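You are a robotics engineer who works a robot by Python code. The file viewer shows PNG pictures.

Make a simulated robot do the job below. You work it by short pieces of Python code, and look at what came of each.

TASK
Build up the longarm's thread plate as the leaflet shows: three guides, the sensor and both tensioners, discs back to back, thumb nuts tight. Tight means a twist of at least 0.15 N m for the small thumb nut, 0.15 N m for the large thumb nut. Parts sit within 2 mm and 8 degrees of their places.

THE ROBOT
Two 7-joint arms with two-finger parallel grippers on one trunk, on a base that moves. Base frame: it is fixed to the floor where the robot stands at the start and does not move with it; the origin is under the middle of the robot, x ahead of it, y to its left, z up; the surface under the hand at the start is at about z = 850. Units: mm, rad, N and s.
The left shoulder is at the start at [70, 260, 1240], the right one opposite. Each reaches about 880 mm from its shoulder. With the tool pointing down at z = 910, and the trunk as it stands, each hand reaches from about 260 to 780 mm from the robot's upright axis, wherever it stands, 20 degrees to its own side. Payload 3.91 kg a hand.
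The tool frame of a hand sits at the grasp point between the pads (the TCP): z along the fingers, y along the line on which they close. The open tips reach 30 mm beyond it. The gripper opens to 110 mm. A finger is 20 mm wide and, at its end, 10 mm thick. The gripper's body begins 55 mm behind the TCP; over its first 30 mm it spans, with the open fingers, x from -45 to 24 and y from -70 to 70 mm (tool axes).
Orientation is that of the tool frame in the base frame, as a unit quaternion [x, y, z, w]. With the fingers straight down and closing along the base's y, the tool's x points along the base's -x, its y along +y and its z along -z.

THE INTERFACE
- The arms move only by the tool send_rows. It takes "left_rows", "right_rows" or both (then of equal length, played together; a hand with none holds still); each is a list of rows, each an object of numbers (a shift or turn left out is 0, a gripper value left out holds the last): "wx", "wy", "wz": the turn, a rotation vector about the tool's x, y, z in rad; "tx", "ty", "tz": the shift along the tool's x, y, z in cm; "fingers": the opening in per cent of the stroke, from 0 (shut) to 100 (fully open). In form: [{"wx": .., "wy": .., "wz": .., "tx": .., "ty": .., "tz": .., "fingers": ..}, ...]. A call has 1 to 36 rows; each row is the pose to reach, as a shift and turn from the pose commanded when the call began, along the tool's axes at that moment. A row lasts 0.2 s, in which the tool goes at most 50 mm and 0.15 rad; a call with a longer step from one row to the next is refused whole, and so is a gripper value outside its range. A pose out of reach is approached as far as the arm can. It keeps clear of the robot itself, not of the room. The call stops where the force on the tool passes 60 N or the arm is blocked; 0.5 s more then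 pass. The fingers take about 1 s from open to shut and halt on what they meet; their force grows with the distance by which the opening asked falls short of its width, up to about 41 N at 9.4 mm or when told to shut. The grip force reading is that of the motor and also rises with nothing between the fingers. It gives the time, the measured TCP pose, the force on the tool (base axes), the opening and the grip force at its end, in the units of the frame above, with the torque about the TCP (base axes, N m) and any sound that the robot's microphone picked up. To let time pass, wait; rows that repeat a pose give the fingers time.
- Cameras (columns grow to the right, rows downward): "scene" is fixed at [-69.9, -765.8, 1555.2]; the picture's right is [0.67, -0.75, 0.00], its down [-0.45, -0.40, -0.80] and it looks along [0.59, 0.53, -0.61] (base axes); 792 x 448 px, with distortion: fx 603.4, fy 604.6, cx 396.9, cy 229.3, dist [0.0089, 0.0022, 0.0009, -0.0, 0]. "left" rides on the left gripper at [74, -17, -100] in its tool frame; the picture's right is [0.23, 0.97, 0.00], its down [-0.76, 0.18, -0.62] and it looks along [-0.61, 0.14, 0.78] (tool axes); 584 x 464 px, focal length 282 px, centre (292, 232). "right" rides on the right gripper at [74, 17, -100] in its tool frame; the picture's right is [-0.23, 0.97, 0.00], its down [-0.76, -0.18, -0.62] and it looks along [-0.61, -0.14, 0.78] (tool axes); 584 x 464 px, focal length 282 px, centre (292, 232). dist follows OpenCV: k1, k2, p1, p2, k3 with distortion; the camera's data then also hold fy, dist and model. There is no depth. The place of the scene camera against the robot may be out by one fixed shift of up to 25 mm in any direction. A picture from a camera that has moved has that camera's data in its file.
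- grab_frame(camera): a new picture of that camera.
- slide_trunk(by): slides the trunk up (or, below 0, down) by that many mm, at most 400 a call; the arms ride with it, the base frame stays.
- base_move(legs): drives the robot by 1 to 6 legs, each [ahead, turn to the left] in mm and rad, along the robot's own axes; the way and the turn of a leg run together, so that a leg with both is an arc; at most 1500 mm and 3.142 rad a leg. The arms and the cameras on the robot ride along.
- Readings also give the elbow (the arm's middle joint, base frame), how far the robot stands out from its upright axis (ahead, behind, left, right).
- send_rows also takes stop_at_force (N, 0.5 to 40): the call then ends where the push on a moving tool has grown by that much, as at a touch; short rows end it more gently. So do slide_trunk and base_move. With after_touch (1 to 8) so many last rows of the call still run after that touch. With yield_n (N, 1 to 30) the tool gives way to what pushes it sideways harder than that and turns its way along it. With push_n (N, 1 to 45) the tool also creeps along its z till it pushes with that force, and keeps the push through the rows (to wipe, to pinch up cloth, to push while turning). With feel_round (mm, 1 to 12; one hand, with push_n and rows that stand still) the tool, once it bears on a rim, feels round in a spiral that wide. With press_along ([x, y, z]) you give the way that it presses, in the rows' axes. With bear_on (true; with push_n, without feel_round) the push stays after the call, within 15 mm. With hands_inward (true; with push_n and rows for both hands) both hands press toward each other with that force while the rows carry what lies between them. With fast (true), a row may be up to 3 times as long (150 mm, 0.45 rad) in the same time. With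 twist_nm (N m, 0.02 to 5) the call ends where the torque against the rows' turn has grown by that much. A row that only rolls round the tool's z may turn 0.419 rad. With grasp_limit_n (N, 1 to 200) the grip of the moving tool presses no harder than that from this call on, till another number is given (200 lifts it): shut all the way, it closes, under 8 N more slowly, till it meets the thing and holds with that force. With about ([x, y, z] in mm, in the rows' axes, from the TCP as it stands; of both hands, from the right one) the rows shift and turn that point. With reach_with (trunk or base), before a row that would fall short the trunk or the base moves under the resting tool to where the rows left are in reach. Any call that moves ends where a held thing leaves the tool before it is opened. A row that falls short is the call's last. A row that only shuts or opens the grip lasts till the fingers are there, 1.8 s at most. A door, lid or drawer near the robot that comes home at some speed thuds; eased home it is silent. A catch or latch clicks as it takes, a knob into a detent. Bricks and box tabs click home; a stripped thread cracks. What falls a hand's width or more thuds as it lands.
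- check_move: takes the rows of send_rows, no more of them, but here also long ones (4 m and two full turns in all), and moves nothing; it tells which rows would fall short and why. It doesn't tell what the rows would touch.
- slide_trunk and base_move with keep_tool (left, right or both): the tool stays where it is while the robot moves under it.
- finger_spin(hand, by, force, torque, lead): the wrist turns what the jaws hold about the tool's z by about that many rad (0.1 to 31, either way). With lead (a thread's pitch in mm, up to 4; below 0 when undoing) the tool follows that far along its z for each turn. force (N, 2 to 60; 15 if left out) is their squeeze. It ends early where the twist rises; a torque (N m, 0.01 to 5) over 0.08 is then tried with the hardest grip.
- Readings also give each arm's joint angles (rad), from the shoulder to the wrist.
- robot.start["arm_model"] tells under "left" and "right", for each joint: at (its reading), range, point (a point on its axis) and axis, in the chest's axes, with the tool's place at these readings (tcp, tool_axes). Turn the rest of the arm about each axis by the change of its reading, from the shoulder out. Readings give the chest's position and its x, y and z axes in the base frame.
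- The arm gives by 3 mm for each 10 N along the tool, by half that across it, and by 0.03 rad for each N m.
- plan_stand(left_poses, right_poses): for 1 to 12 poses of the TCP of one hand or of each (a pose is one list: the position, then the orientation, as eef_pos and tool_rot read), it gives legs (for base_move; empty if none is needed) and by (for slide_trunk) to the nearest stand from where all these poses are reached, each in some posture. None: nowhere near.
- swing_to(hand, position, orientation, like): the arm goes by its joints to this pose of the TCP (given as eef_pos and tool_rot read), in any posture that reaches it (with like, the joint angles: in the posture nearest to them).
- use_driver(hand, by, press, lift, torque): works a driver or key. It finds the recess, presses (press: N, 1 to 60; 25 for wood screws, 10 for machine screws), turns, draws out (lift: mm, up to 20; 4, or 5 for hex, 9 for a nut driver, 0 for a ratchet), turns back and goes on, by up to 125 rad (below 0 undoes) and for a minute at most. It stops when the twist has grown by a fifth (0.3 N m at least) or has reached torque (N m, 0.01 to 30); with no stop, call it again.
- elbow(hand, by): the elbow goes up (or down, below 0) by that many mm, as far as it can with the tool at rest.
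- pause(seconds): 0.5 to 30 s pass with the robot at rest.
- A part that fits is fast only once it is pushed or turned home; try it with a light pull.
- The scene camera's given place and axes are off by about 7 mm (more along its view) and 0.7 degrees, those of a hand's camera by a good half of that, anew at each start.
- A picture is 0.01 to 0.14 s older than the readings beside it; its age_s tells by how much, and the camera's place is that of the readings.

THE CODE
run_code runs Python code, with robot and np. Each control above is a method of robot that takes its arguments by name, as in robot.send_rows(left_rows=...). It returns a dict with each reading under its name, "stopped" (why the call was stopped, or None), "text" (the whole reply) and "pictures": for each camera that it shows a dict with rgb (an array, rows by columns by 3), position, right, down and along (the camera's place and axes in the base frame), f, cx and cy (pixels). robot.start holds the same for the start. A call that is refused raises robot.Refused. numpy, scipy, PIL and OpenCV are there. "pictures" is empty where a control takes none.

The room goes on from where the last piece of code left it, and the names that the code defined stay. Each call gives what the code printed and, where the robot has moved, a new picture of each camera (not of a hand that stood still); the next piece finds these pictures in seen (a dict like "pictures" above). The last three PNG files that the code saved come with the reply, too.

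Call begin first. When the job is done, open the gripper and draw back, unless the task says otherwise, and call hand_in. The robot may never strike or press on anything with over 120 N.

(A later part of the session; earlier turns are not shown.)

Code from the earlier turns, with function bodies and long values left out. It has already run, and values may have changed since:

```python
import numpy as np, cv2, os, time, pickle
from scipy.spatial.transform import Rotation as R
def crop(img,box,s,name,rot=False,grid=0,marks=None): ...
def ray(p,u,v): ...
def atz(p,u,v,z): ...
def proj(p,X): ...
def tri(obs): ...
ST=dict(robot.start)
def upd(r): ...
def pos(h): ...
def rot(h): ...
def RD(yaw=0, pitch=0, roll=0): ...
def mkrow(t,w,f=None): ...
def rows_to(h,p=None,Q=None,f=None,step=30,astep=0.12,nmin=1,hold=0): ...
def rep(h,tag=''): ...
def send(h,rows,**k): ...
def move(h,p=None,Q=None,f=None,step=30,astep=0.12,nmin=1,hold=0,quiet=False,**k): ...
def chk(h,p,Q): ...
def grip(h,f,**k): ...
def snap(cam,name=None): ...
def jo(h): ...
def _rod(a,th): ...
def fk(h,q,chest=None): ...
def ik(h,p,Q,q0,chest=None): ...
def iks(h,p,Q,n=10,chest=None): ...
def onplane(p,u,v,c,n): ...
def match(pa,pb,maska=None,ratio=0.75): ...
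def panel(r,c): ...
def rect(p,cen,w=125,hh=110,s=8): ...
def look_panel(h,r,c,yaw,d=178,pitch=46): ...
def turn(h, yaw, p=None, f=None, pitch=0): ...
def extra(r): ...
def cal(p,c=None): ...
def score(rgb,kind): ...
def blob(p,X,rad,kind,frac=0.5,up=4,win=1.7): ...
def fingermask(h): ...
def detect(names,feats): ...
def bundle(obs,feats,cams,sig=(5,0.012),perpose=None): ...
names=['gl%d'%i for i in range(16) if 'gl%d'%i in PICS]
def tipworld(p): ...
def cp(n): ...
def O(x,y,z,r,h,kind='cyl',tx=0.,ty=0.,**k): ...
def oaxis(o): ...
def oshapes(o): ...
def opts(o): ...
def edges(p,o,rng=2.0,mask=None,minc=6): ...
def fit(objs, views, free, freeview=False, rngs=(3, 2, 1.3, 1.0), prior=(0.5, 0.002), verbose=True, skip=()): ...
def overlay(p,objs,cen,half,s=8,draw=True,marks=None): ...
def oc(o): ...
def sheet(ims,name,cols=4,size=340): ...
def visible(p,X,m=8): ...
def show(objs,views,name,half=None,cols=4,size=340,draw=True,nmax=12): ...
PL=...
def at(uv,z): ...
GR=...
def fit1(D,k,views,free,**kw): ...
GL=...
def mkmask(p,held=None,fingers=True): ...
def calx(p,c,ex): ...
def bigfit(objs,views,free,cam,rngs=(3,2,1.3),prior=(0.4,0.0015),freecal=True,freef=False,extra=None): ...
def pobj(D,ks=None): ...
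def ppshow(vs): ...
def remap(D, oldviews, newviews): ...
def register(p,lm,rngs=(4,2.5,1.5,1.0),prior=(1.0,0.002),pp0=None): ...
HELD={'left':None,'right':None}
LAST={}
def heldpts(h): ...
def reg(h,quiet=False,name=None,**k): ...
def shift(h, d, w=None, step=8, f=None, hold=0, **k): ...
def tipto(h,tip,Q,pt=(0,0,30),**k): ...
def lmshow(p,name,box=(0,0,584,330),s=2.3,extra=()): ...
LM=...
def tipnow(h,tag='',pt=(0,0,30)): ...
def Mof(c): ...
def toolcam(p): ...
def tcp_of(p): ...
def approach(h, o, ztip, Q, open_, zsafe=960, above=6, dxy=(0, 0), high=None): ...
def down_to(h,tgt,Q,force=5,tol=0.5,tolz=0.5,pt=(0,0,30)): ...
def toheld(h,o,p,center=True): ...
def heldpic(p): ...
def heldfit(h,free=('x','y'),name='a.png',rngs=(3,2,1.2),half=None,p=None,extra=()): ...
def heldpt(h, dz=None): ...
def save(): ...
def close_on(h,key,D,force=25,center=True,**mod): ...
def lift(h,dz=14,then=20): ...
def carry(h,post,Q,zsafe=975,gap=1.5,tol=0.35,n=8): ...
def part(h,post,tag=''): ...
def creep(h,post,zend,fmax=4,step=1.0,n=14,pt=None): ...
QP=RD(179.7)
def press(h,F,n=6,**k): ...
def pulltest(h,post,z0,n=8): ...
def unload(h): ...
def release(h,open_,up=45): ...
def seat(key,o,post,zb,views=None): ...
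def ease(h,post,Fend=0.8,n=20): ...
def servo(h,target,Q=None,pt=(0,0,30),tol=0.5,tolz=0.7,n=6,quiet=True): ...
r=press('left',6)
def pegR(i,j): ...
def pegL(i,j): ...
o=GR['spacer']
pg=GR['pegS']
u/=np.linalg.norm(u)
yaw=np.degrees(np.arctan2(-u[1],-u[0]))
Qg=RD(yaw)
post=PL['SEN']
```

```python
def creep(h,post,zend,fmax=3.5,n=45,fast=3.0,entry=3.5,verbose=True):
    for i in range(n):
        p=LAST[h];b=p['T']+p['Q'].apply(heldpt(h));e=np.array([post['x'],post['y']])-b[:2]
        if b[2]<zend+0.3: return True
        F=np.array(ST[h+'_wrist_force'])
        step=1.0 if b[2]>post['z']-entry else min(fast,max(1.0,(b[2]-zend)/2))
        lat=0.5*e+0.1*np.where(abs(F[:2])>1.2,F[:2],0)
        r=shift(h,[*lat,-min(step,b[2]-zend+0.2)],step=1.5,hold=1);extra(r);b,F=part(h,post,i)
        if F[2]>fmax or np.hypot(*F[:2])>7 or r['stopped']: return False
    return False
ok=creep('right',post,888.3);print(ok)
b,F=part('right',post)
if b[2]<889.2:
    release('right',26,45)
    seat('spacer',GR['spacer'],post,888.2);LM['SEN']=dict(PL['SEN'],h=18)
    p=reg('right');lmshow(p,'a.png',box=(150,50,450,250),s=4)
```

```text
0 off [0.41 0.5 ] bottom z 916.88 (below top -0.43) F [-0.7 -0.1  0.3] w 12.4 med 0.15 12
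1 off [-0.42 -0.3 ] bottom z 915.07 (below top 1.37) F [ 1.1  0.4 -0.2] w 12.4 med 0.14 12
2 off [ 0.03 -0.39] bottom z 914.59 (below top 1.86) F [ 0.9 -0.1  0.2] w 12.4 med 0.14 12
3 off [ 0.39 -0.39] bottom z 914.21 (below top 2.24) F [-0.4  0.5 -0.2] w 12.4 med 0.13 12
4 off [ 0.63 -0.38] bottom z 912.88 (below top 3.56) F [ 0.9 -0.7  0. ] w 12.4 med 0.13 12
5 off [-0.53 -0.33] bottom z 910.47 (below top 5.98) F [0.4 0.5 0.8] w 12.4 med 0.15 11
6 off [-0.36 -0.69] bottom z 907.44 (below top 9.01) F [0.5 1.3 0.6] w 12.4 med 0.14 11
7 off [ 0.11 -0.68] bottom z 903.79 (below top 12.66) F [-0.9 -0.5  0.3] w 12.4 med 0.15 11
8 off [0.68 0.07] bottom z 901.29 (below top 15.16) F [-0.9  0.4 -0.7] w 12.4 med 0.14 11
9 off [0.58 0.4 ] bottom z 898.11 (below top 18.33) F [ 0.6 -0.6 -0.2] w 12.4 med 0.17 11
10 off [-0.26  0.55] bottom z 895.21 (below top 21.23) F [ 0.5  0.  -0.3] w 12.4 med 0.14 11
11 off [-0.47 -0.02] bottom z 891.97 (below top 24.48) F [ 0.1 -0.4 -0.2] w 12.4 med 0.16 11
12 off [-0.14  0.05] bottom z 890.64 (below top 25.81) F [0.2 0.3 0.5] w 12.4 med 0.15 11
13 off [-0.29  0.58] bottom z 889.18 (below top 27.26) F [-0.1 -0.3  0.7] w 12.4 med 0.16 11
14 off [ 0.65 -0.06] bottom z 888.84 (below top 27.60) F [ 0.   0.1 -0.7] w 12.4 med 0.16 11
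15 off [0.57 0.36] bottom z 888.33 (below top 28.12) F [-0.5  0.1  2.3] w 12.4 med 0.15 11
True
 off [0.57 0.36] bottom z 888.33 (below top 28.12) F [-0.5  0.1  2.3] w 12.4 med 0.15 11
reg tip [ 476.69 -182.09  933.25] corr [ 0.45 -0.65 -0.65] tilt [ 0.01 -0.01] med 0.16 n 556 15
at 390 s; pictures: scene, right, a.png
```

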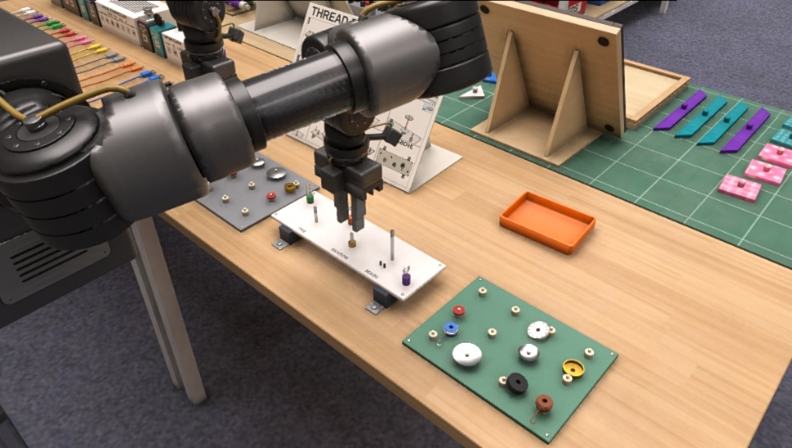

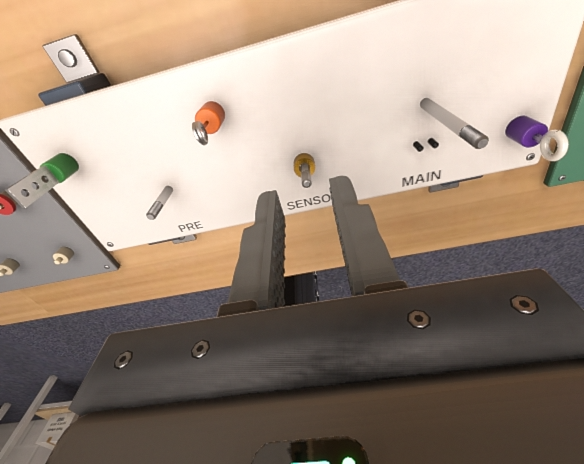

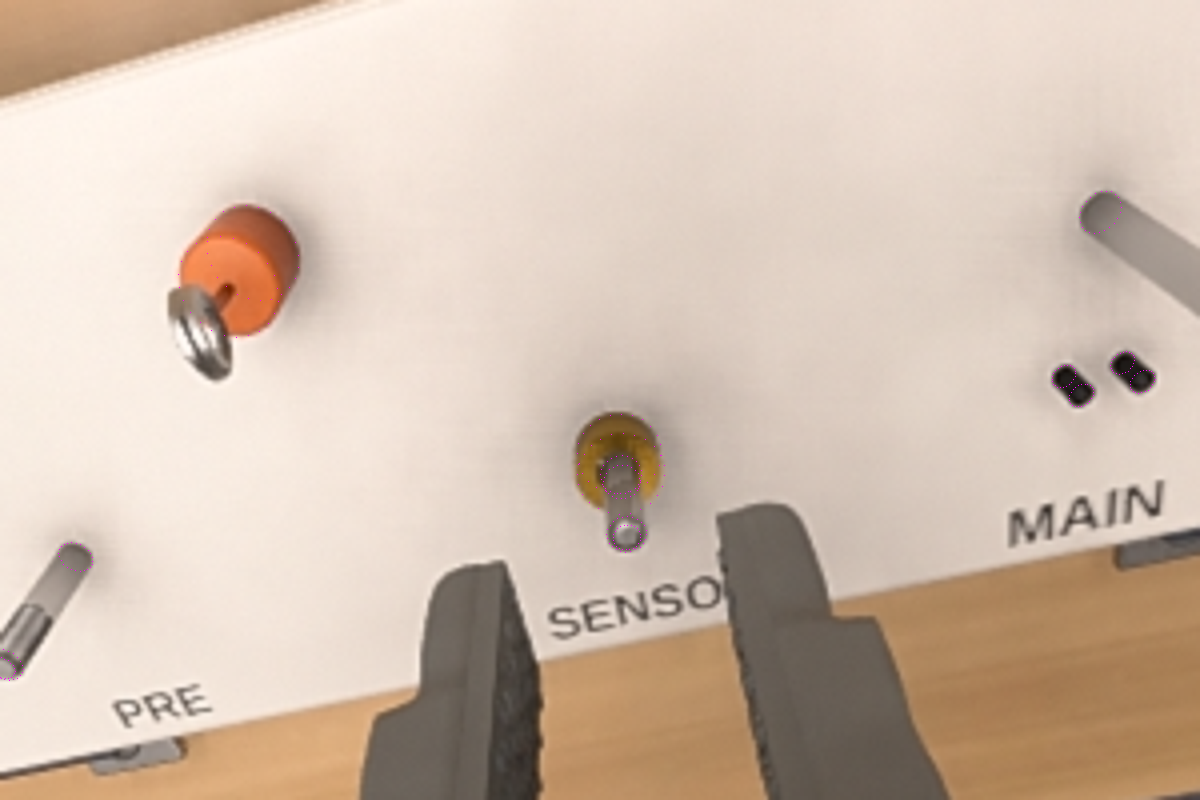

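```python
shift('right',[0,0,45],step=15);move('right',[470,-450,1040],RD(180));save()
print(ST['chest position'],ST['robot x, y, heading'],ST['stands out'])
for hd in(-15,-20,-25):
    Rz=R.from_euler('z',-hd,degrees=True);print('heading',hd)
    for h,n,p in [('left','SEN',[476,-183,930]),('left','MAIN',[496,-259,930]),('left','MAINhi',[496,-259,1010]),('left','teal',[452,244,895]),('left','cone',[430,190,900]),('left','sd',[558,190,895]),('right','PRE',[481,-86,925]),('right','MAIN',[496,-259,925]),('right','dial',[541,-518,892]),('right','cup',[513,-594,892])]:
        q,e,m=ik(h,Rz.apply(p),Rz*RD(180),jo(h));print('  ',h,n,q,'err %.1f m %.2f'%(e,m))
```

```text
right t 394.3 p [ 469.6 -453.6 1041.1] ypr [179.9  -0.1  -0.1] F [-0.9 -0.4  0.2] T [-0.03 -0.01  0.01] w 26.2 gf 0.1 stop None
[1.3, -0.1, 1256.9] [-2.2, 3.3, 0.001] [592.0, 284.0, 482.0, 651.0]
heading -15
   left SEN [ 1.66 -0.2  -1.97  1.31 -1.19  0.18  0.21] err 0.0 m 0.21
   left MAIN [ 1.61 -0.4  -2.1   0.74 -1.21  0.42 -0.02] err 52.1 m 0.00
   left MAINhi [ 1.82 -0.4  -2.11  0.88 -1.18  0.58  0.08] err 34.5 m 0.00
   left teal [ 1.54  0.99 -1.96  2.23 -1.25 -0.26 -0.11] err 0.0 m 0.22
   left cone [ 1.59  0.81 -2.02  2.31 -1.23 -0.28  0.14] err 0.0 m 0.20
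   left sd [ 1.58  0.77 -1.95  1.81 -1.21 -0.08 -0.29] err 0.0 m 0.26
   right PRE [ 1.66 -0.15 -1.97  1.44 -1.18  0.13 -0.23] err 0.0 m 0.25
   right MAIN [ 1.66  0.22 -1.99  1.54 -1.17  0.1  -0.52] err 0.0 m 0.29
   right dial [ 1.51  0.41 -1.96  0.76 -1.23  0.26 -1.42] err 0.0 m 0.23
   right cup [ 1.5   0.48 -2.02  0.62 -1.23  0.34 -1.61] err 0.0 m 0.24
heading -20
   left SEN [ 1.67 -0.08 -1.98  1.44 -1.17  0.15  0.31] err 0.0 m 0.29
   left MAIN [ 1.62 -0.32 -2.01  0.93 -1.22  0.3   0.07] err 0.0 m 0.08
   left MAINhi [ 1.82 -0.3  -2.04  1.06 -1.2   0.47  0.17] err 0.0 m 0.10
   left teal [ 1.5   1.13 -1.92  2.3  -1.27 -0.29 -0.09] err 0.0 m 0.19
   left cone [ 1.57  0.93 -2.02  2.38 -1.25 -0.32  0.18] err 0.0 m 0.13
   left sd [ 1.56  0.91 -1.93  1.9  -1.23 -0.12 -0.26] err 0.0 m 0.24
   right PRE [ 1.64 -0.27 -1.96  1.31 -1.19  0.17 -0.33] err 0.0 m 0.14
   right MAIN [ 1.65  0.1  -1.99  1.41 -1.18  0.14 -0.59] err 0.0 m 0.29
   right dial [ 1.51  0.17 -2.19  0.51 -1.17  0.5  -1.45] err 0.0 m 0.30
   right cup [ 1.51  0.25 -2.4   0.46 -1.05  0.69 -1.49] err 0.0 m 0.17
heading -25
   left SEN [ 1.68  0.04 -1.98  1.56 -1.16  0.11  0.39] err 0.0 m 0.30
   left MAIN [ 1.64 -0.17 -1.99  1.12 -1.21  0.24  0.19] err 0.0 m 0.23
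   left MAINhi [ 1.83 -0.16 -2.02  1.22 -1.19  0.41  0.27] err 0.0 m 0.24
   left teal [ 1.42  1.27 -1.85  2.36 -1.3  -0.32 -0.09] err 0.0 m 0.16
   left cone [ 1.54  1.05 -2.01  2.45 -1.27 -0.36  0.21] err 0.0 m 0.06
   left sd [ 1.54  1.06 -1.9   1.98 -1.25 -0.15 -0.24] err 0.0 m 0.22
   right PRE [ 1.63 -0.38 -1.95  1.17 -1.22  0.2  -0.43] err 0.0 m 0.02
   right MAIN [ 1.64 -0.03 -1.99  1.27 -1.19  0.19 -0.68] err 0.0 m 0.28
   right dial [ 1.5  -0.03 -2.57  0.4  -0.89  0.88 -1.21] err 25.3 m 0.00
   right cup [ 1.49  0.08 -2.57  0.35 -0.75  0.99 -1.22] err 77.8 m 0.00
at 394 s; pictures: scene, right
```

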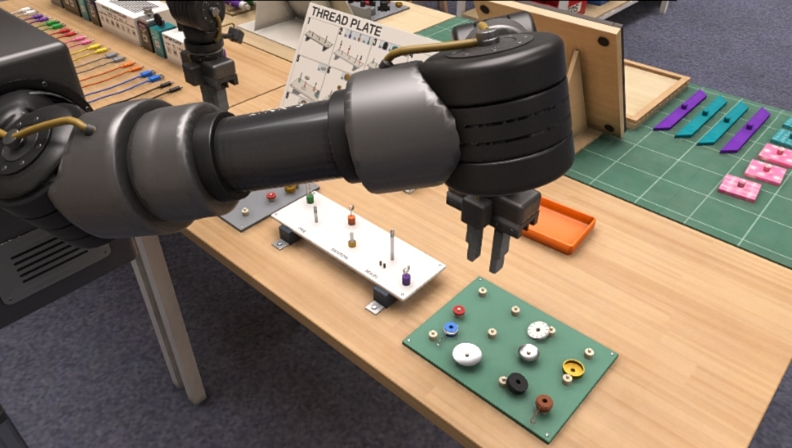

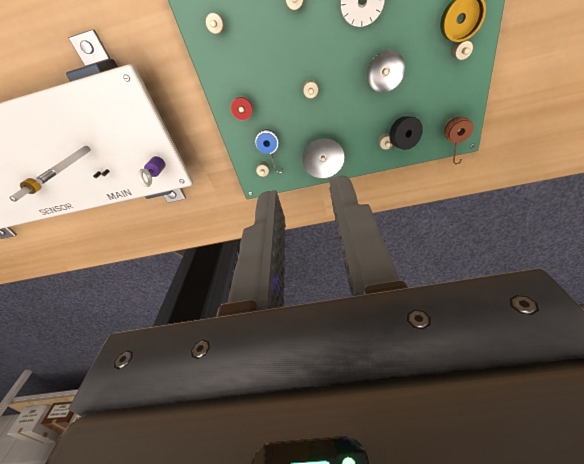

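```python
def Qaxis(a,xdir):
    z=-np.array(a,float);z/=np.linalg.norm(z);x=np.r_[xdir,0.];x=x-z*(x@z);x/=np.linalg.norm(x)
    return R.from_matrix(np.array([x,np.cross(z,x),z]).T)
def approach_t(h,tip,Q,open_,back=20,zsafe=975):
    t=pos(h)+rot(h).apply([0,0,30])
    if t[2]<zsafe-3: shift(h,[0,0,zsafe-t[2]],step=20)
    a=-Q.apply([0,0,1]);x=Q.apply([1,0,0]);yaw=np.degrees(np.arctan2(-x[1],-x[0]));pre=np.array(tip)+a*back
    turn(h,yaw,[pre[0],pre[1],zsafe+30],f=open_)
    tipto(h,[pre[0],pre[1],pre[2]+45],Q,step=20,quiet=True)
    tipto(h,pre+a*5,Q,step=15)
    return servo(h,pre,Q,tol=0.7,tolz=1.0)
o=GL['teal'];ax=oaxis(o);dl=ax[:2]/np.linalg.norm(ax[:2]);Qg=Qaxis(ax,dl)
tt=dict(o,kind='cyl',h=9.3,top=True);D={'t':tt};fit1(D,'t',names,['h'],rngs=(1.5,1,.8));show([tt],['gl8','gl11','gl12','gl13'],'b.png')
tip=oc(o)-ax*8.5;print(tip,ax,ik('left',tip+ax*30,Qg,jo('left')))
approach_t('left',tip,Qg,46,back=24)
lmshow(LAST['left'],'a.png')
```

```text
t       h=9.28 | n 1885 med|r| 0.13
[449.59 245.6  864.11] [ 0.29 -0.13  0.95] (array([ 1.65,  0.4 , -2.14,  1.7 , -1.24,  0.25, -0.73]), np.float64(1.9691137908567693e-13), np.float64(0.22149931886559315))
 left t 395.4 p [ 456.5  242.3 1006.2] ypr [156.6   0.2   0.4] F [ 0.7  0.4 -0.3] T [-0.01 -0.01  0.  ] w 46.3 gf 0.0 stop None
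 left t 397.7 p [468.2 238.2 919.9] ypr [157.1  18.6   0.1] F [-0.4  0.1 -0.2] T [-0.01  0.01  0.  ] w 46.3 gf 0.0 stop None
  servo 2 err [0.19 0.67 0.8 ] ang [ 0.29 -0.16 -0.36] med 0.21 n 318 6
at 399 s; pictures: scene, left, b.png, a.png
```

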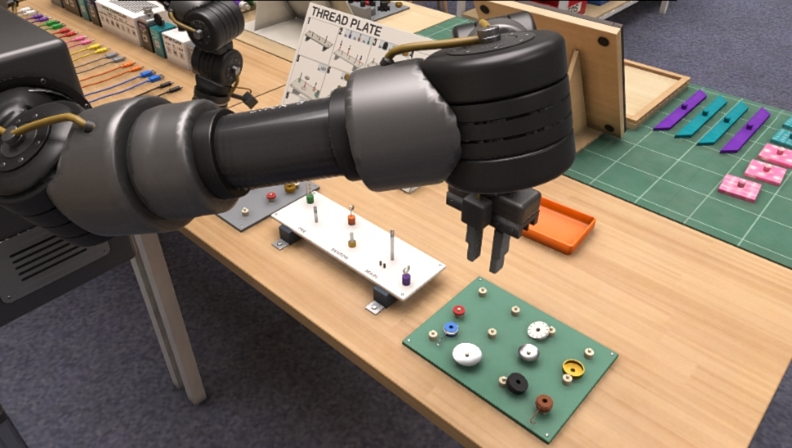

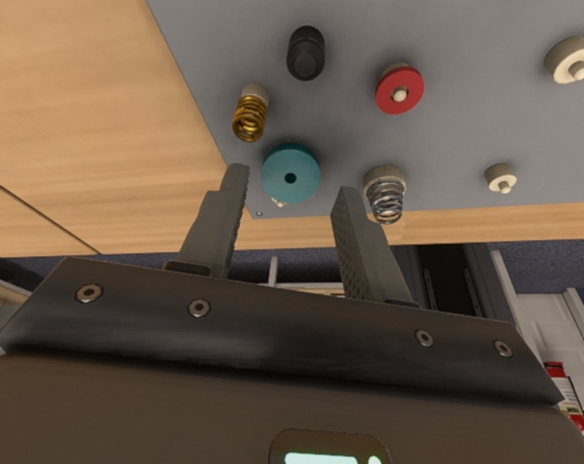

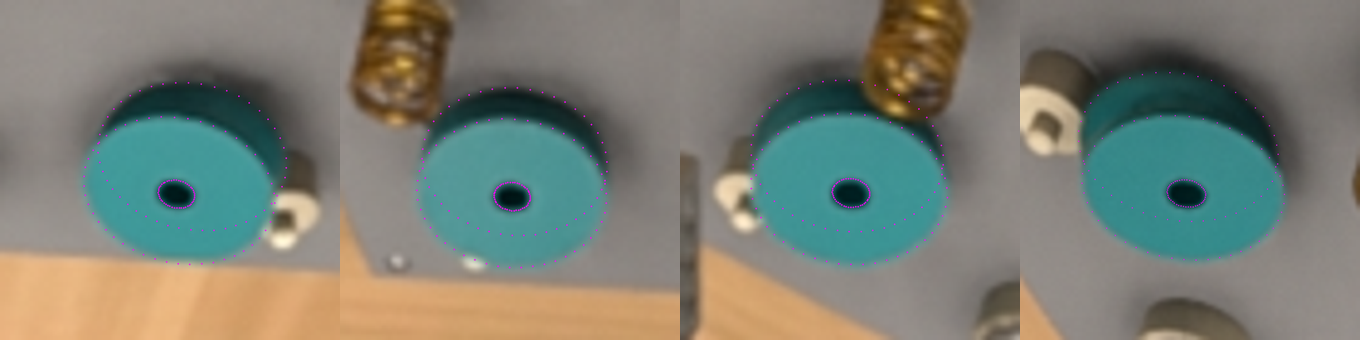

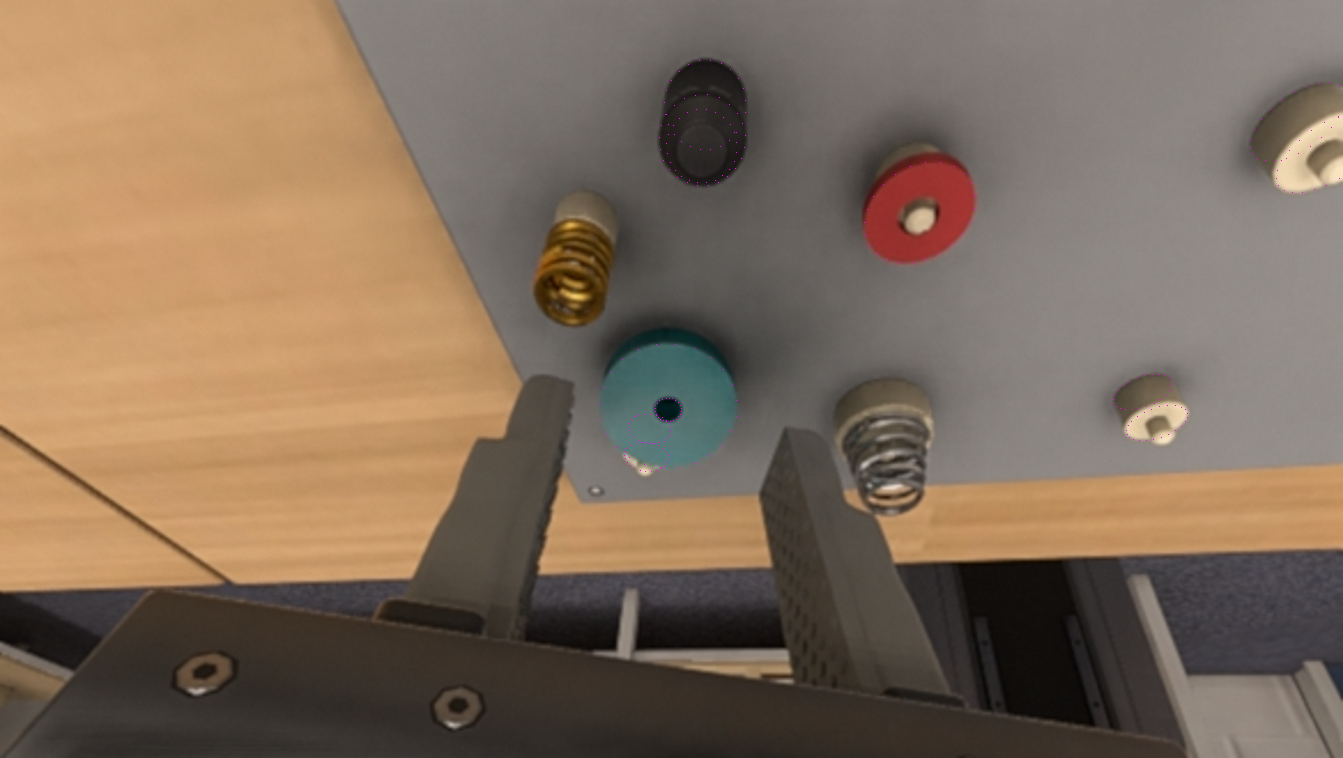

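```python
tip=oc(o)-ax*9.3
p=down_to('left',tip,Qg)
if p is not None:
    close_on('left','teal',GL,25,kind='cyl',h=9.4,top=True)
    shift('left',ax*14,step=2.5,stop_at_force=6);shift('left',[0,0,40],step=8);rep('left')
    heldfit('left',free=('x','y','tx','ty'));print(heldpt('left'))
```

```text
servo 4 err [ 0.58 -1.12  0.38] ang [ 0.25 -0.25 -0.41] med 0.24 n 279 5
Traceback (most recent call last):
  File "code58", line 5, in <module>
    close_on('left','teal',GL,25,kind='cyl',h=9.4,top=True)
    ~~~~~~~~^^^^^^^^^^^^^^^^^^^^^^^^^^^^^^^^^^^^^^^^^^^^^^^
TypeError: close_on() got multiple values for argument 'h'
at 403 s; pictures: scene, left
```

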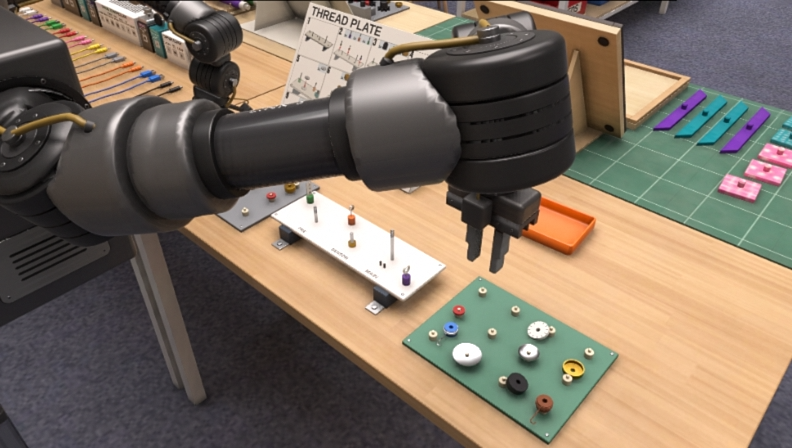

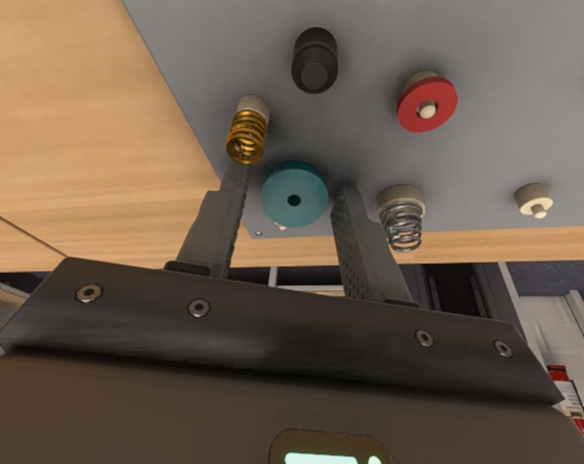

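```python
GL['teal'].update(kind='cyl',h=9.4,top=True)
servo('left',tip,Qg,tol=0.5,tolz=0.6,n=8)
close_on('left','teal',GL,25)
shift('left',ax*14,step=2.5,stop_at_force=6);shift('left',[0,0,40],step=8);rep('left')
heldfit('left',free=('x','y','tx','ty'));print(heldpt('left'))
```

```text
servo 1 err [-0.33 -0.16  0.53] ang [ 0.22 -0.33 -0.37] med 0.20 n 330 5
closed left t 404.7 p [458.7 242.6 890.5] ypr [157.1  18.6   0.1] F [ 0.3  0.3 -0.3] T [ 0.03 -0.01  0.  ] w 32.2 gf 23.6 stop None
reg tip [449.6  245.8  862.29] corr [-0.24 -0.47  0.21] tilt [-17.14   6.8 ] med 0.22 n 194 4
held as grasped {'x': np.float64(0.56), 'y': np.float64(0.27), 'z': np.float64(-19.75), 'tx': np.float64(0.0), 'ty': np.float64(0.01)}
 left t 407.8 p [461.3 241.2 944.9] ypr [157.1  18.6   0.1] F [0.2 1.  0.9] T [-0.01  0.01  0.01] w 32.2 gf 24.2 stop None
held    x=0.04 y=0.20 tx=0.001 ty=-0.017 | n 100 med|r| 0.17
[-0.03  0.36 29.15]
at 408 s; pictures: scene, left, a.png
```

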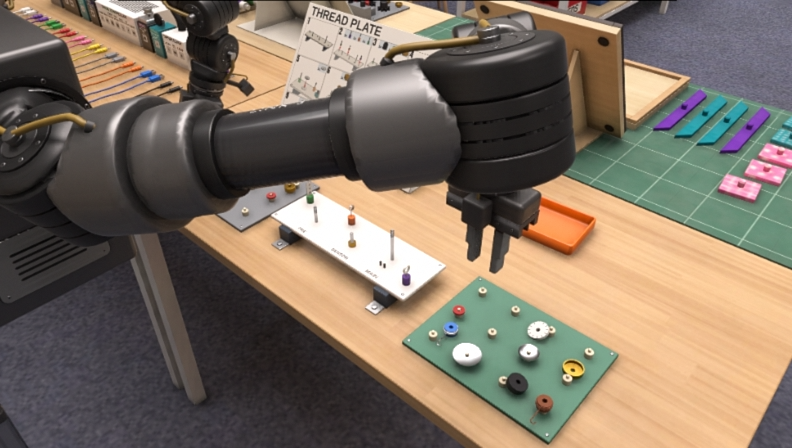

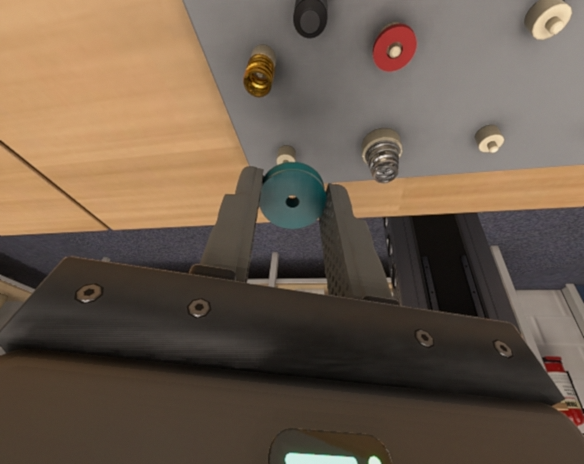

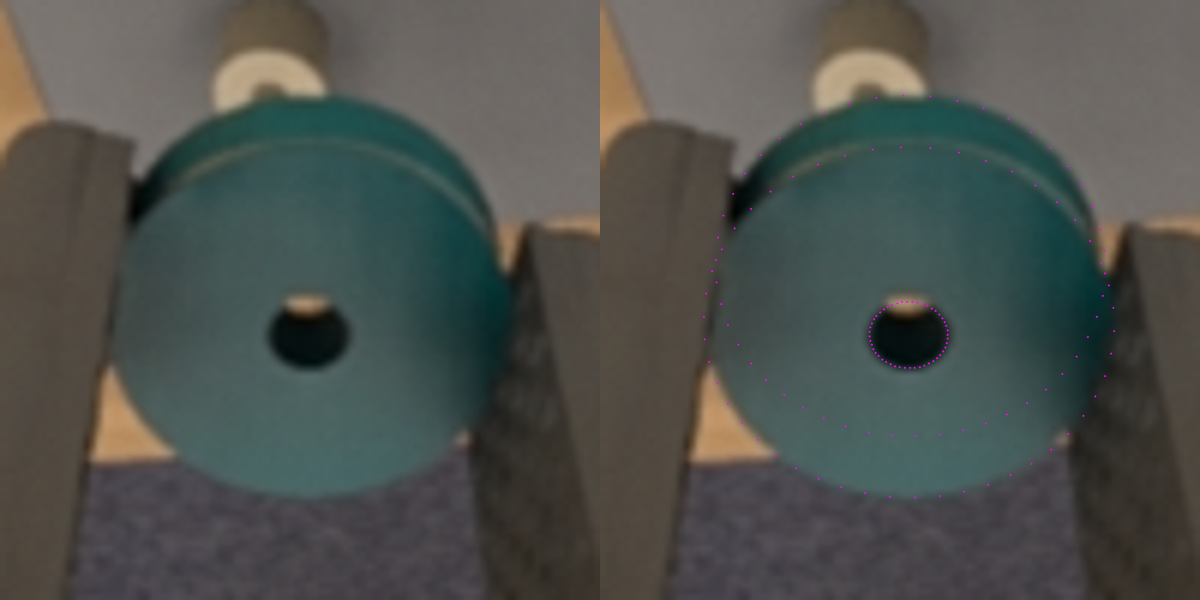

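```python
HELD['left'].update(ty=0.,tx=0.)
shift('left',[0,0,30],step=15)
move('left',[470,220,1030],RD(180))
move('right',[570,-310,1060],RD(-163))
print(ST['stands out'],ST['right_elbow'],ST['left_elbow'])
r=upd(robot.base_move(legs=[[0,np.radians(-17)]]));extra(r);print(ST['robot x, y, heading'],ST['chest position']);rep('left');rep('right')
p=reg('left',rngs=(8,5,3,1.5,1),prior=(3,0.005));lmshow(p,'a.png')
p=reg('right',rngs=(8,5,3,1.5,1),prior=(3,0.005));lmshow(p,'b.png')
```

```text
left t 410.4 p [ 470.3  221.5 1032.7] ypr [179.5   0.3   0.2] F [-0.5  0.   0.3] T [ 0.    0.   -0.01] w 32.2 gf 23.5 stop None
 right t 412.3 p [ 571.4 -307.5 1060.8] ypr [-163.3   -0.1    0.2] F [ 0.4 -0.2 -0.4] T [-0.01  0.03 -0.01] w 26.2 gf 0.1 stop None
[671.0, 284.0, 509.0, 526.0] [379.5, -442.5, 1381.5] [389.6, 433.7, 1370.5]
[-0.6, -0.4, -0.297] [0.3, 0.3, 1258.5]
 left t 414.3 p [ 512.4   74.6 1031.6] ypr [162.5  -0.1   0.1] F [ 0.1 -0.9  0.2] T [ 0.01 -0.04  0.  ] w 32.2 gf 24.0 stop None
 right t 414.3 p [ 456.9 -461.9 1061.2] ypr [179.7  -0.1   0.2] F [-1.6 -0.1 -0.6] T [0.02 0.01 0.01] w 26.2 gf 0.1 stop None
reg tip [ 513.44   72.28 1002.07] corr [ 0.99 -2.25  0.47] tilt [ 0.09 -0.19] med 0.14 n 657 16
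reg tip [ 455.43 -463.75 1031.7 ] corr [-1.53 -1.73  0.5 ] tilt [ 0.15 -0.24] med 0.17 n 680 20
at 414 s; pictures: scene, right, left, a.png, b.png
```

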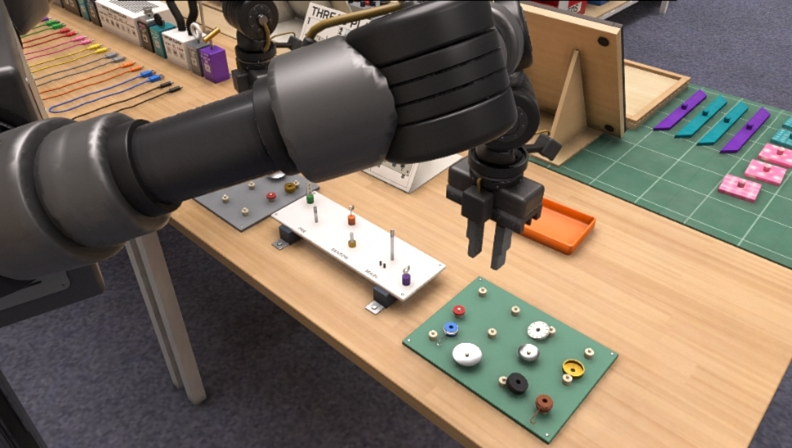

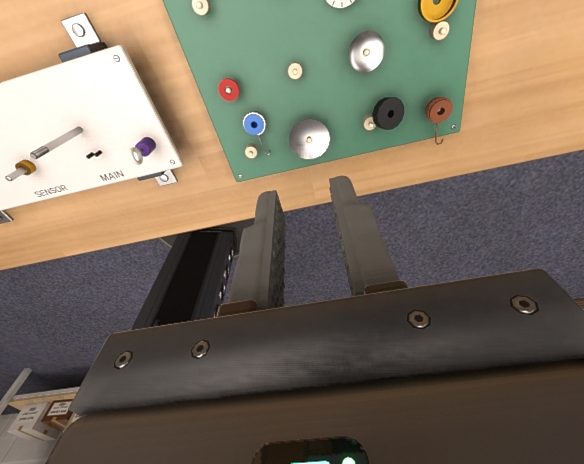

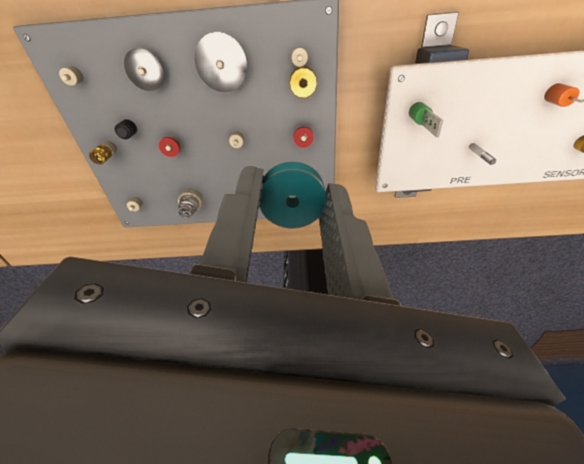

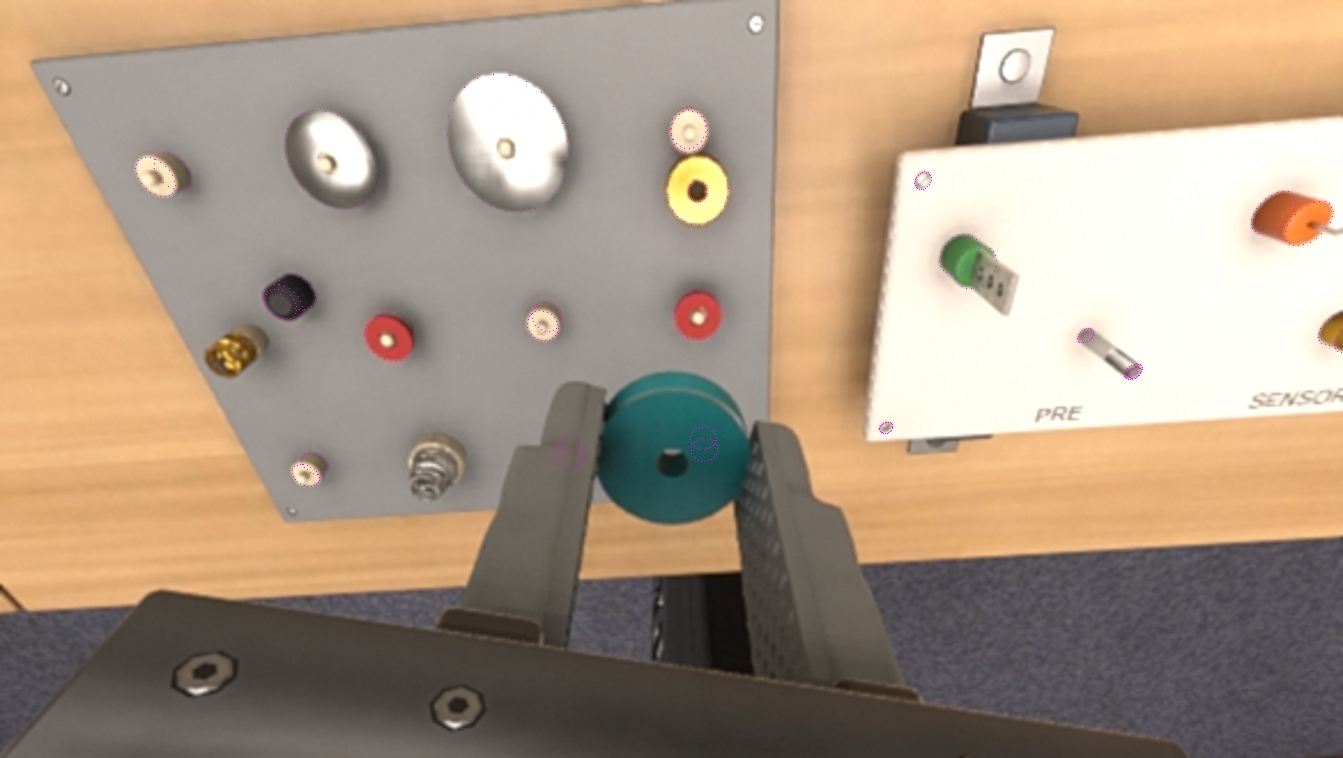

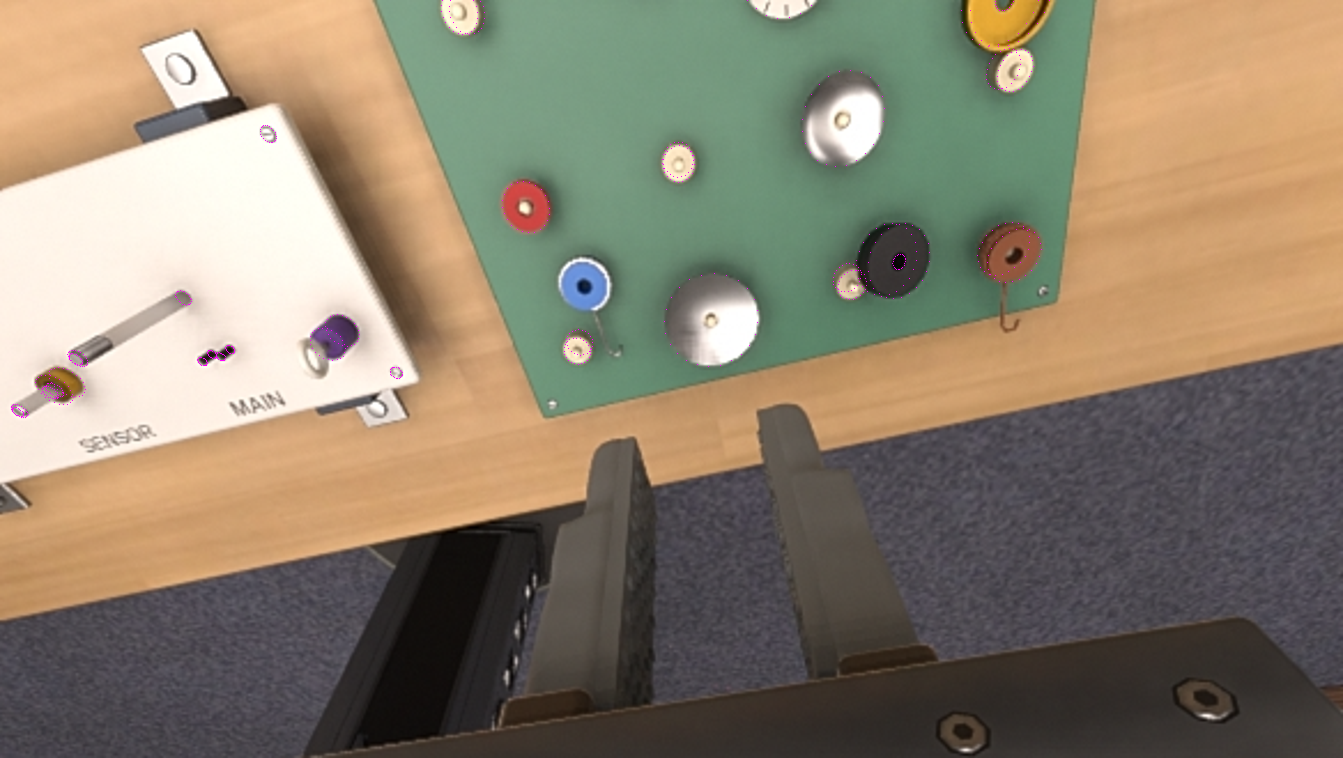

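```python
move('right',[430,-520,1060],RD(180))
post=PL['SEN']
carry('left',post,RD(175));lmshow(LAST['left'],'b.png')
ok=creep('left',post,896.0);print(ok)
heldfit('left',free=())
```

```text
right t 415.5 p [ 426.4 -521.  1060.8] ypr [-179.9   -0.2    0.1] F [ 1.2  0.6 -0.4] T [-0.03  0.01  0.  ] w 26.2 gf 0.0 stop None
 left t 417.9 p [ 477.2 -182.1 1003.9] ypr [175.  -0.   0.] F [-0.2  0.5 -0.2] T [-0.05 -0.01  0.  ] w 32.2 gf 23.8 stop None
  servo 3 err [ 0.1  -0.62 -0.46] ang [ 0.01  0.   -0.  ] med 0.21 n 396 12
  servo 6 err [ 0.22 -0.02  0.6 ] ang [-0.    0.01 -0.04] med 0.21 n 356 10
0 off [-0.54 -0.02] bottom z 917.28 (below top -0.83) F [ 0.4 -0.7 -0.6] w 32.2 med 0.21 10
1 off [0.24 0.36] bottom z 917.05 (below top -0.61) F [-1.2  0.  -0.1] w 32.2 med 0.20 10
2 off [0.11 0.47] bottom z 915.15 (below top 1.30) F [ 0.7  0.4 -0.3] w 32.2 med 0.22 10
3 off [-0.31  0.63] bottom z 915.03 (below top 1.41) F [-0.2 -0.6  0.1] w 32.2 med 0.22 10
4 off [-0.18  0.51] bottom z 913.11 (below top 3.33) F [0.4 0.7 0.2] w 32.2 med 0.20 10
5 off [0.05 0.18] bottom z 911.75 (below top 4.70) F [ 0.8  0.2 -0.6] w 32.2 med 0.21 9
6 off [-0.   -0.56] bottom z 909.87 (below top 6.58) F [ 0.3  1.2 -0.1] w 32.2 med 0.19 9
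7 off [ 0.16 -0.11] bottom z 905.26 (below top 11.18) F [0.7 0.4 0.6] w 32.2 med 0.20 8
8 off [-0.5   0.24] bottom z 902.70 (below top 13.74) F [-0.9 -0.3 -0.2] w 32.2 med 0.20 8
9 off [-0.62  0.34] bottom z 900.86 (below top 15.58) F [ 0.7 -0.6  0.5] w 32.2 med 0.20 8
10 off [-0.46  0.13] bottom z 898.11 (below top 18.34) F [0.3 0.8 0.8] w 32.2 med 0.19 8
11 off [0.39 0.45] bottom z 897.81 (below top 18.63) F [-0.7  0.2 -0.2] w 32.2 med 0.19 8
12 off [ 0.1  -0.33] bottom z 896.45 (below top 19.99) F [0.8 0.1 2.4] w 32.2 med 0.20 8
13 off [ 0.05 -0.38] bottom z 896.45 (below top 19.99) F [0.6 0.7 3.6] w 32.2 med 0.21 8
False
at 433 s; pictures: scene, right, left, b.png, a.png
```

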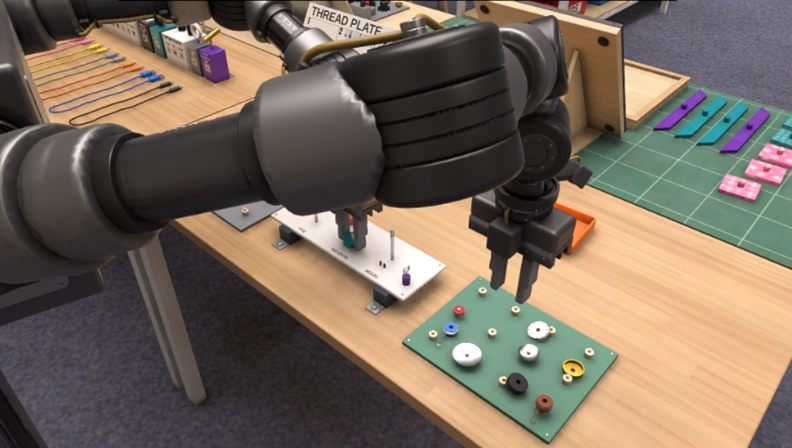

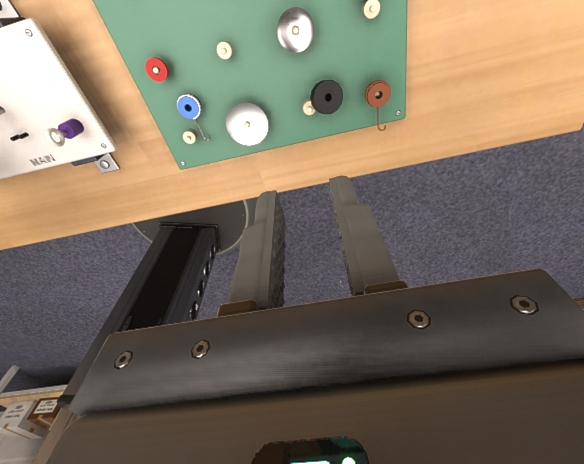

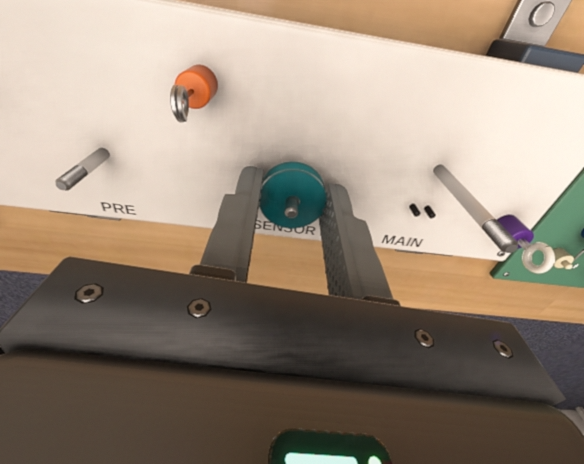

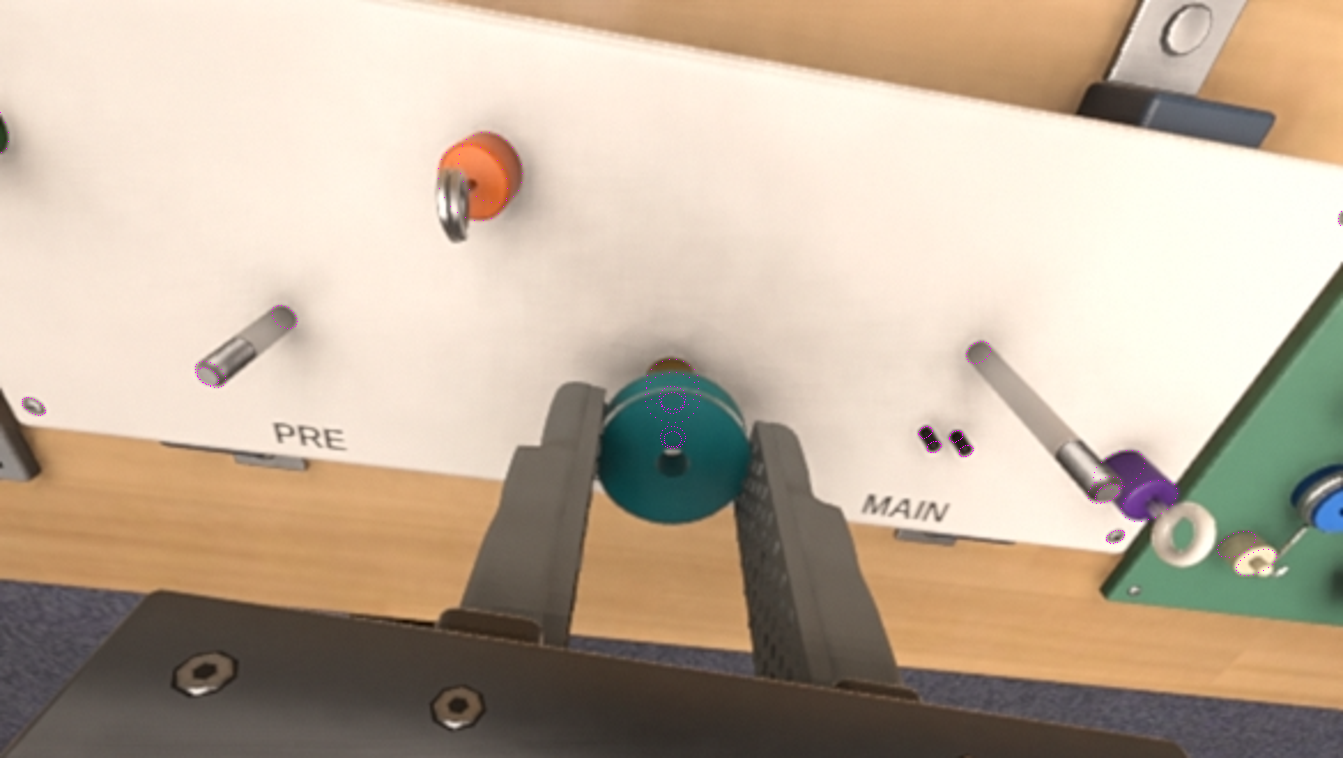

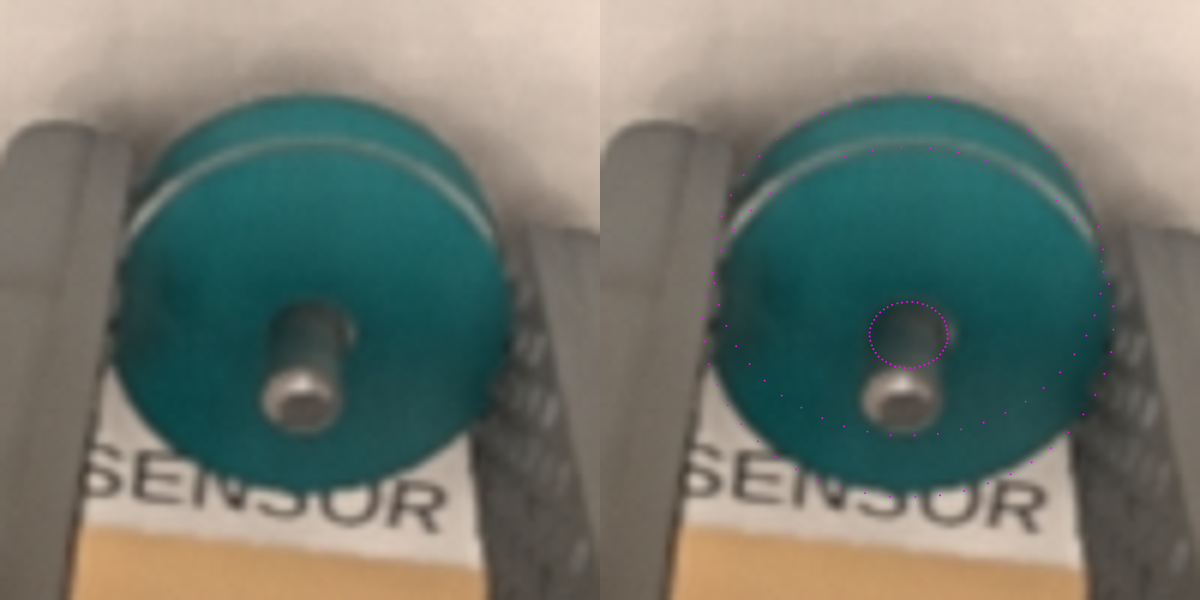

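```python
release('left',46,50)
seat('teal',GL['teal'],post,896.3);LM.pop('spacer');LM.pop('SEN')
p=reg('left');lmshow(p,'b.png',box=(150,50,450,250),s=4)
o=GL['cap'];Qg=RD(-95)
approach('left',o,860,Qg,25,zsafe=975,high=892)
p=down_to('left',[o['x'],o['y'],861.0],Qg)
lmshow(LAST['left'],'a.png')
```

```text
reg tip [ 476.24 -182.52  944.75] corr [ 1.18 -1.68  0.15] tilt [0.06 0.01] med 0.20 n 576 14
 left t 440.1 p [ 511.1  229.7 1004.6] ypr [-94.9   0.5  -0.3] F [ 0.6  0.4 -0.4] T [0.02 0.   0.  ] w 24.9 gf 0.0 stop None
  servo 1 err [-0.23  0.36 -1.47] ang [-0.34  0.28 -0.03] med 0.15 n 184 4
  servo 3 err [-0.33  0.22 -0.07] ang [-0.42  0.33 -0.03] med 0.15 n 183 4
at 447 s; pictures: scene, left, b.png, a.png
```

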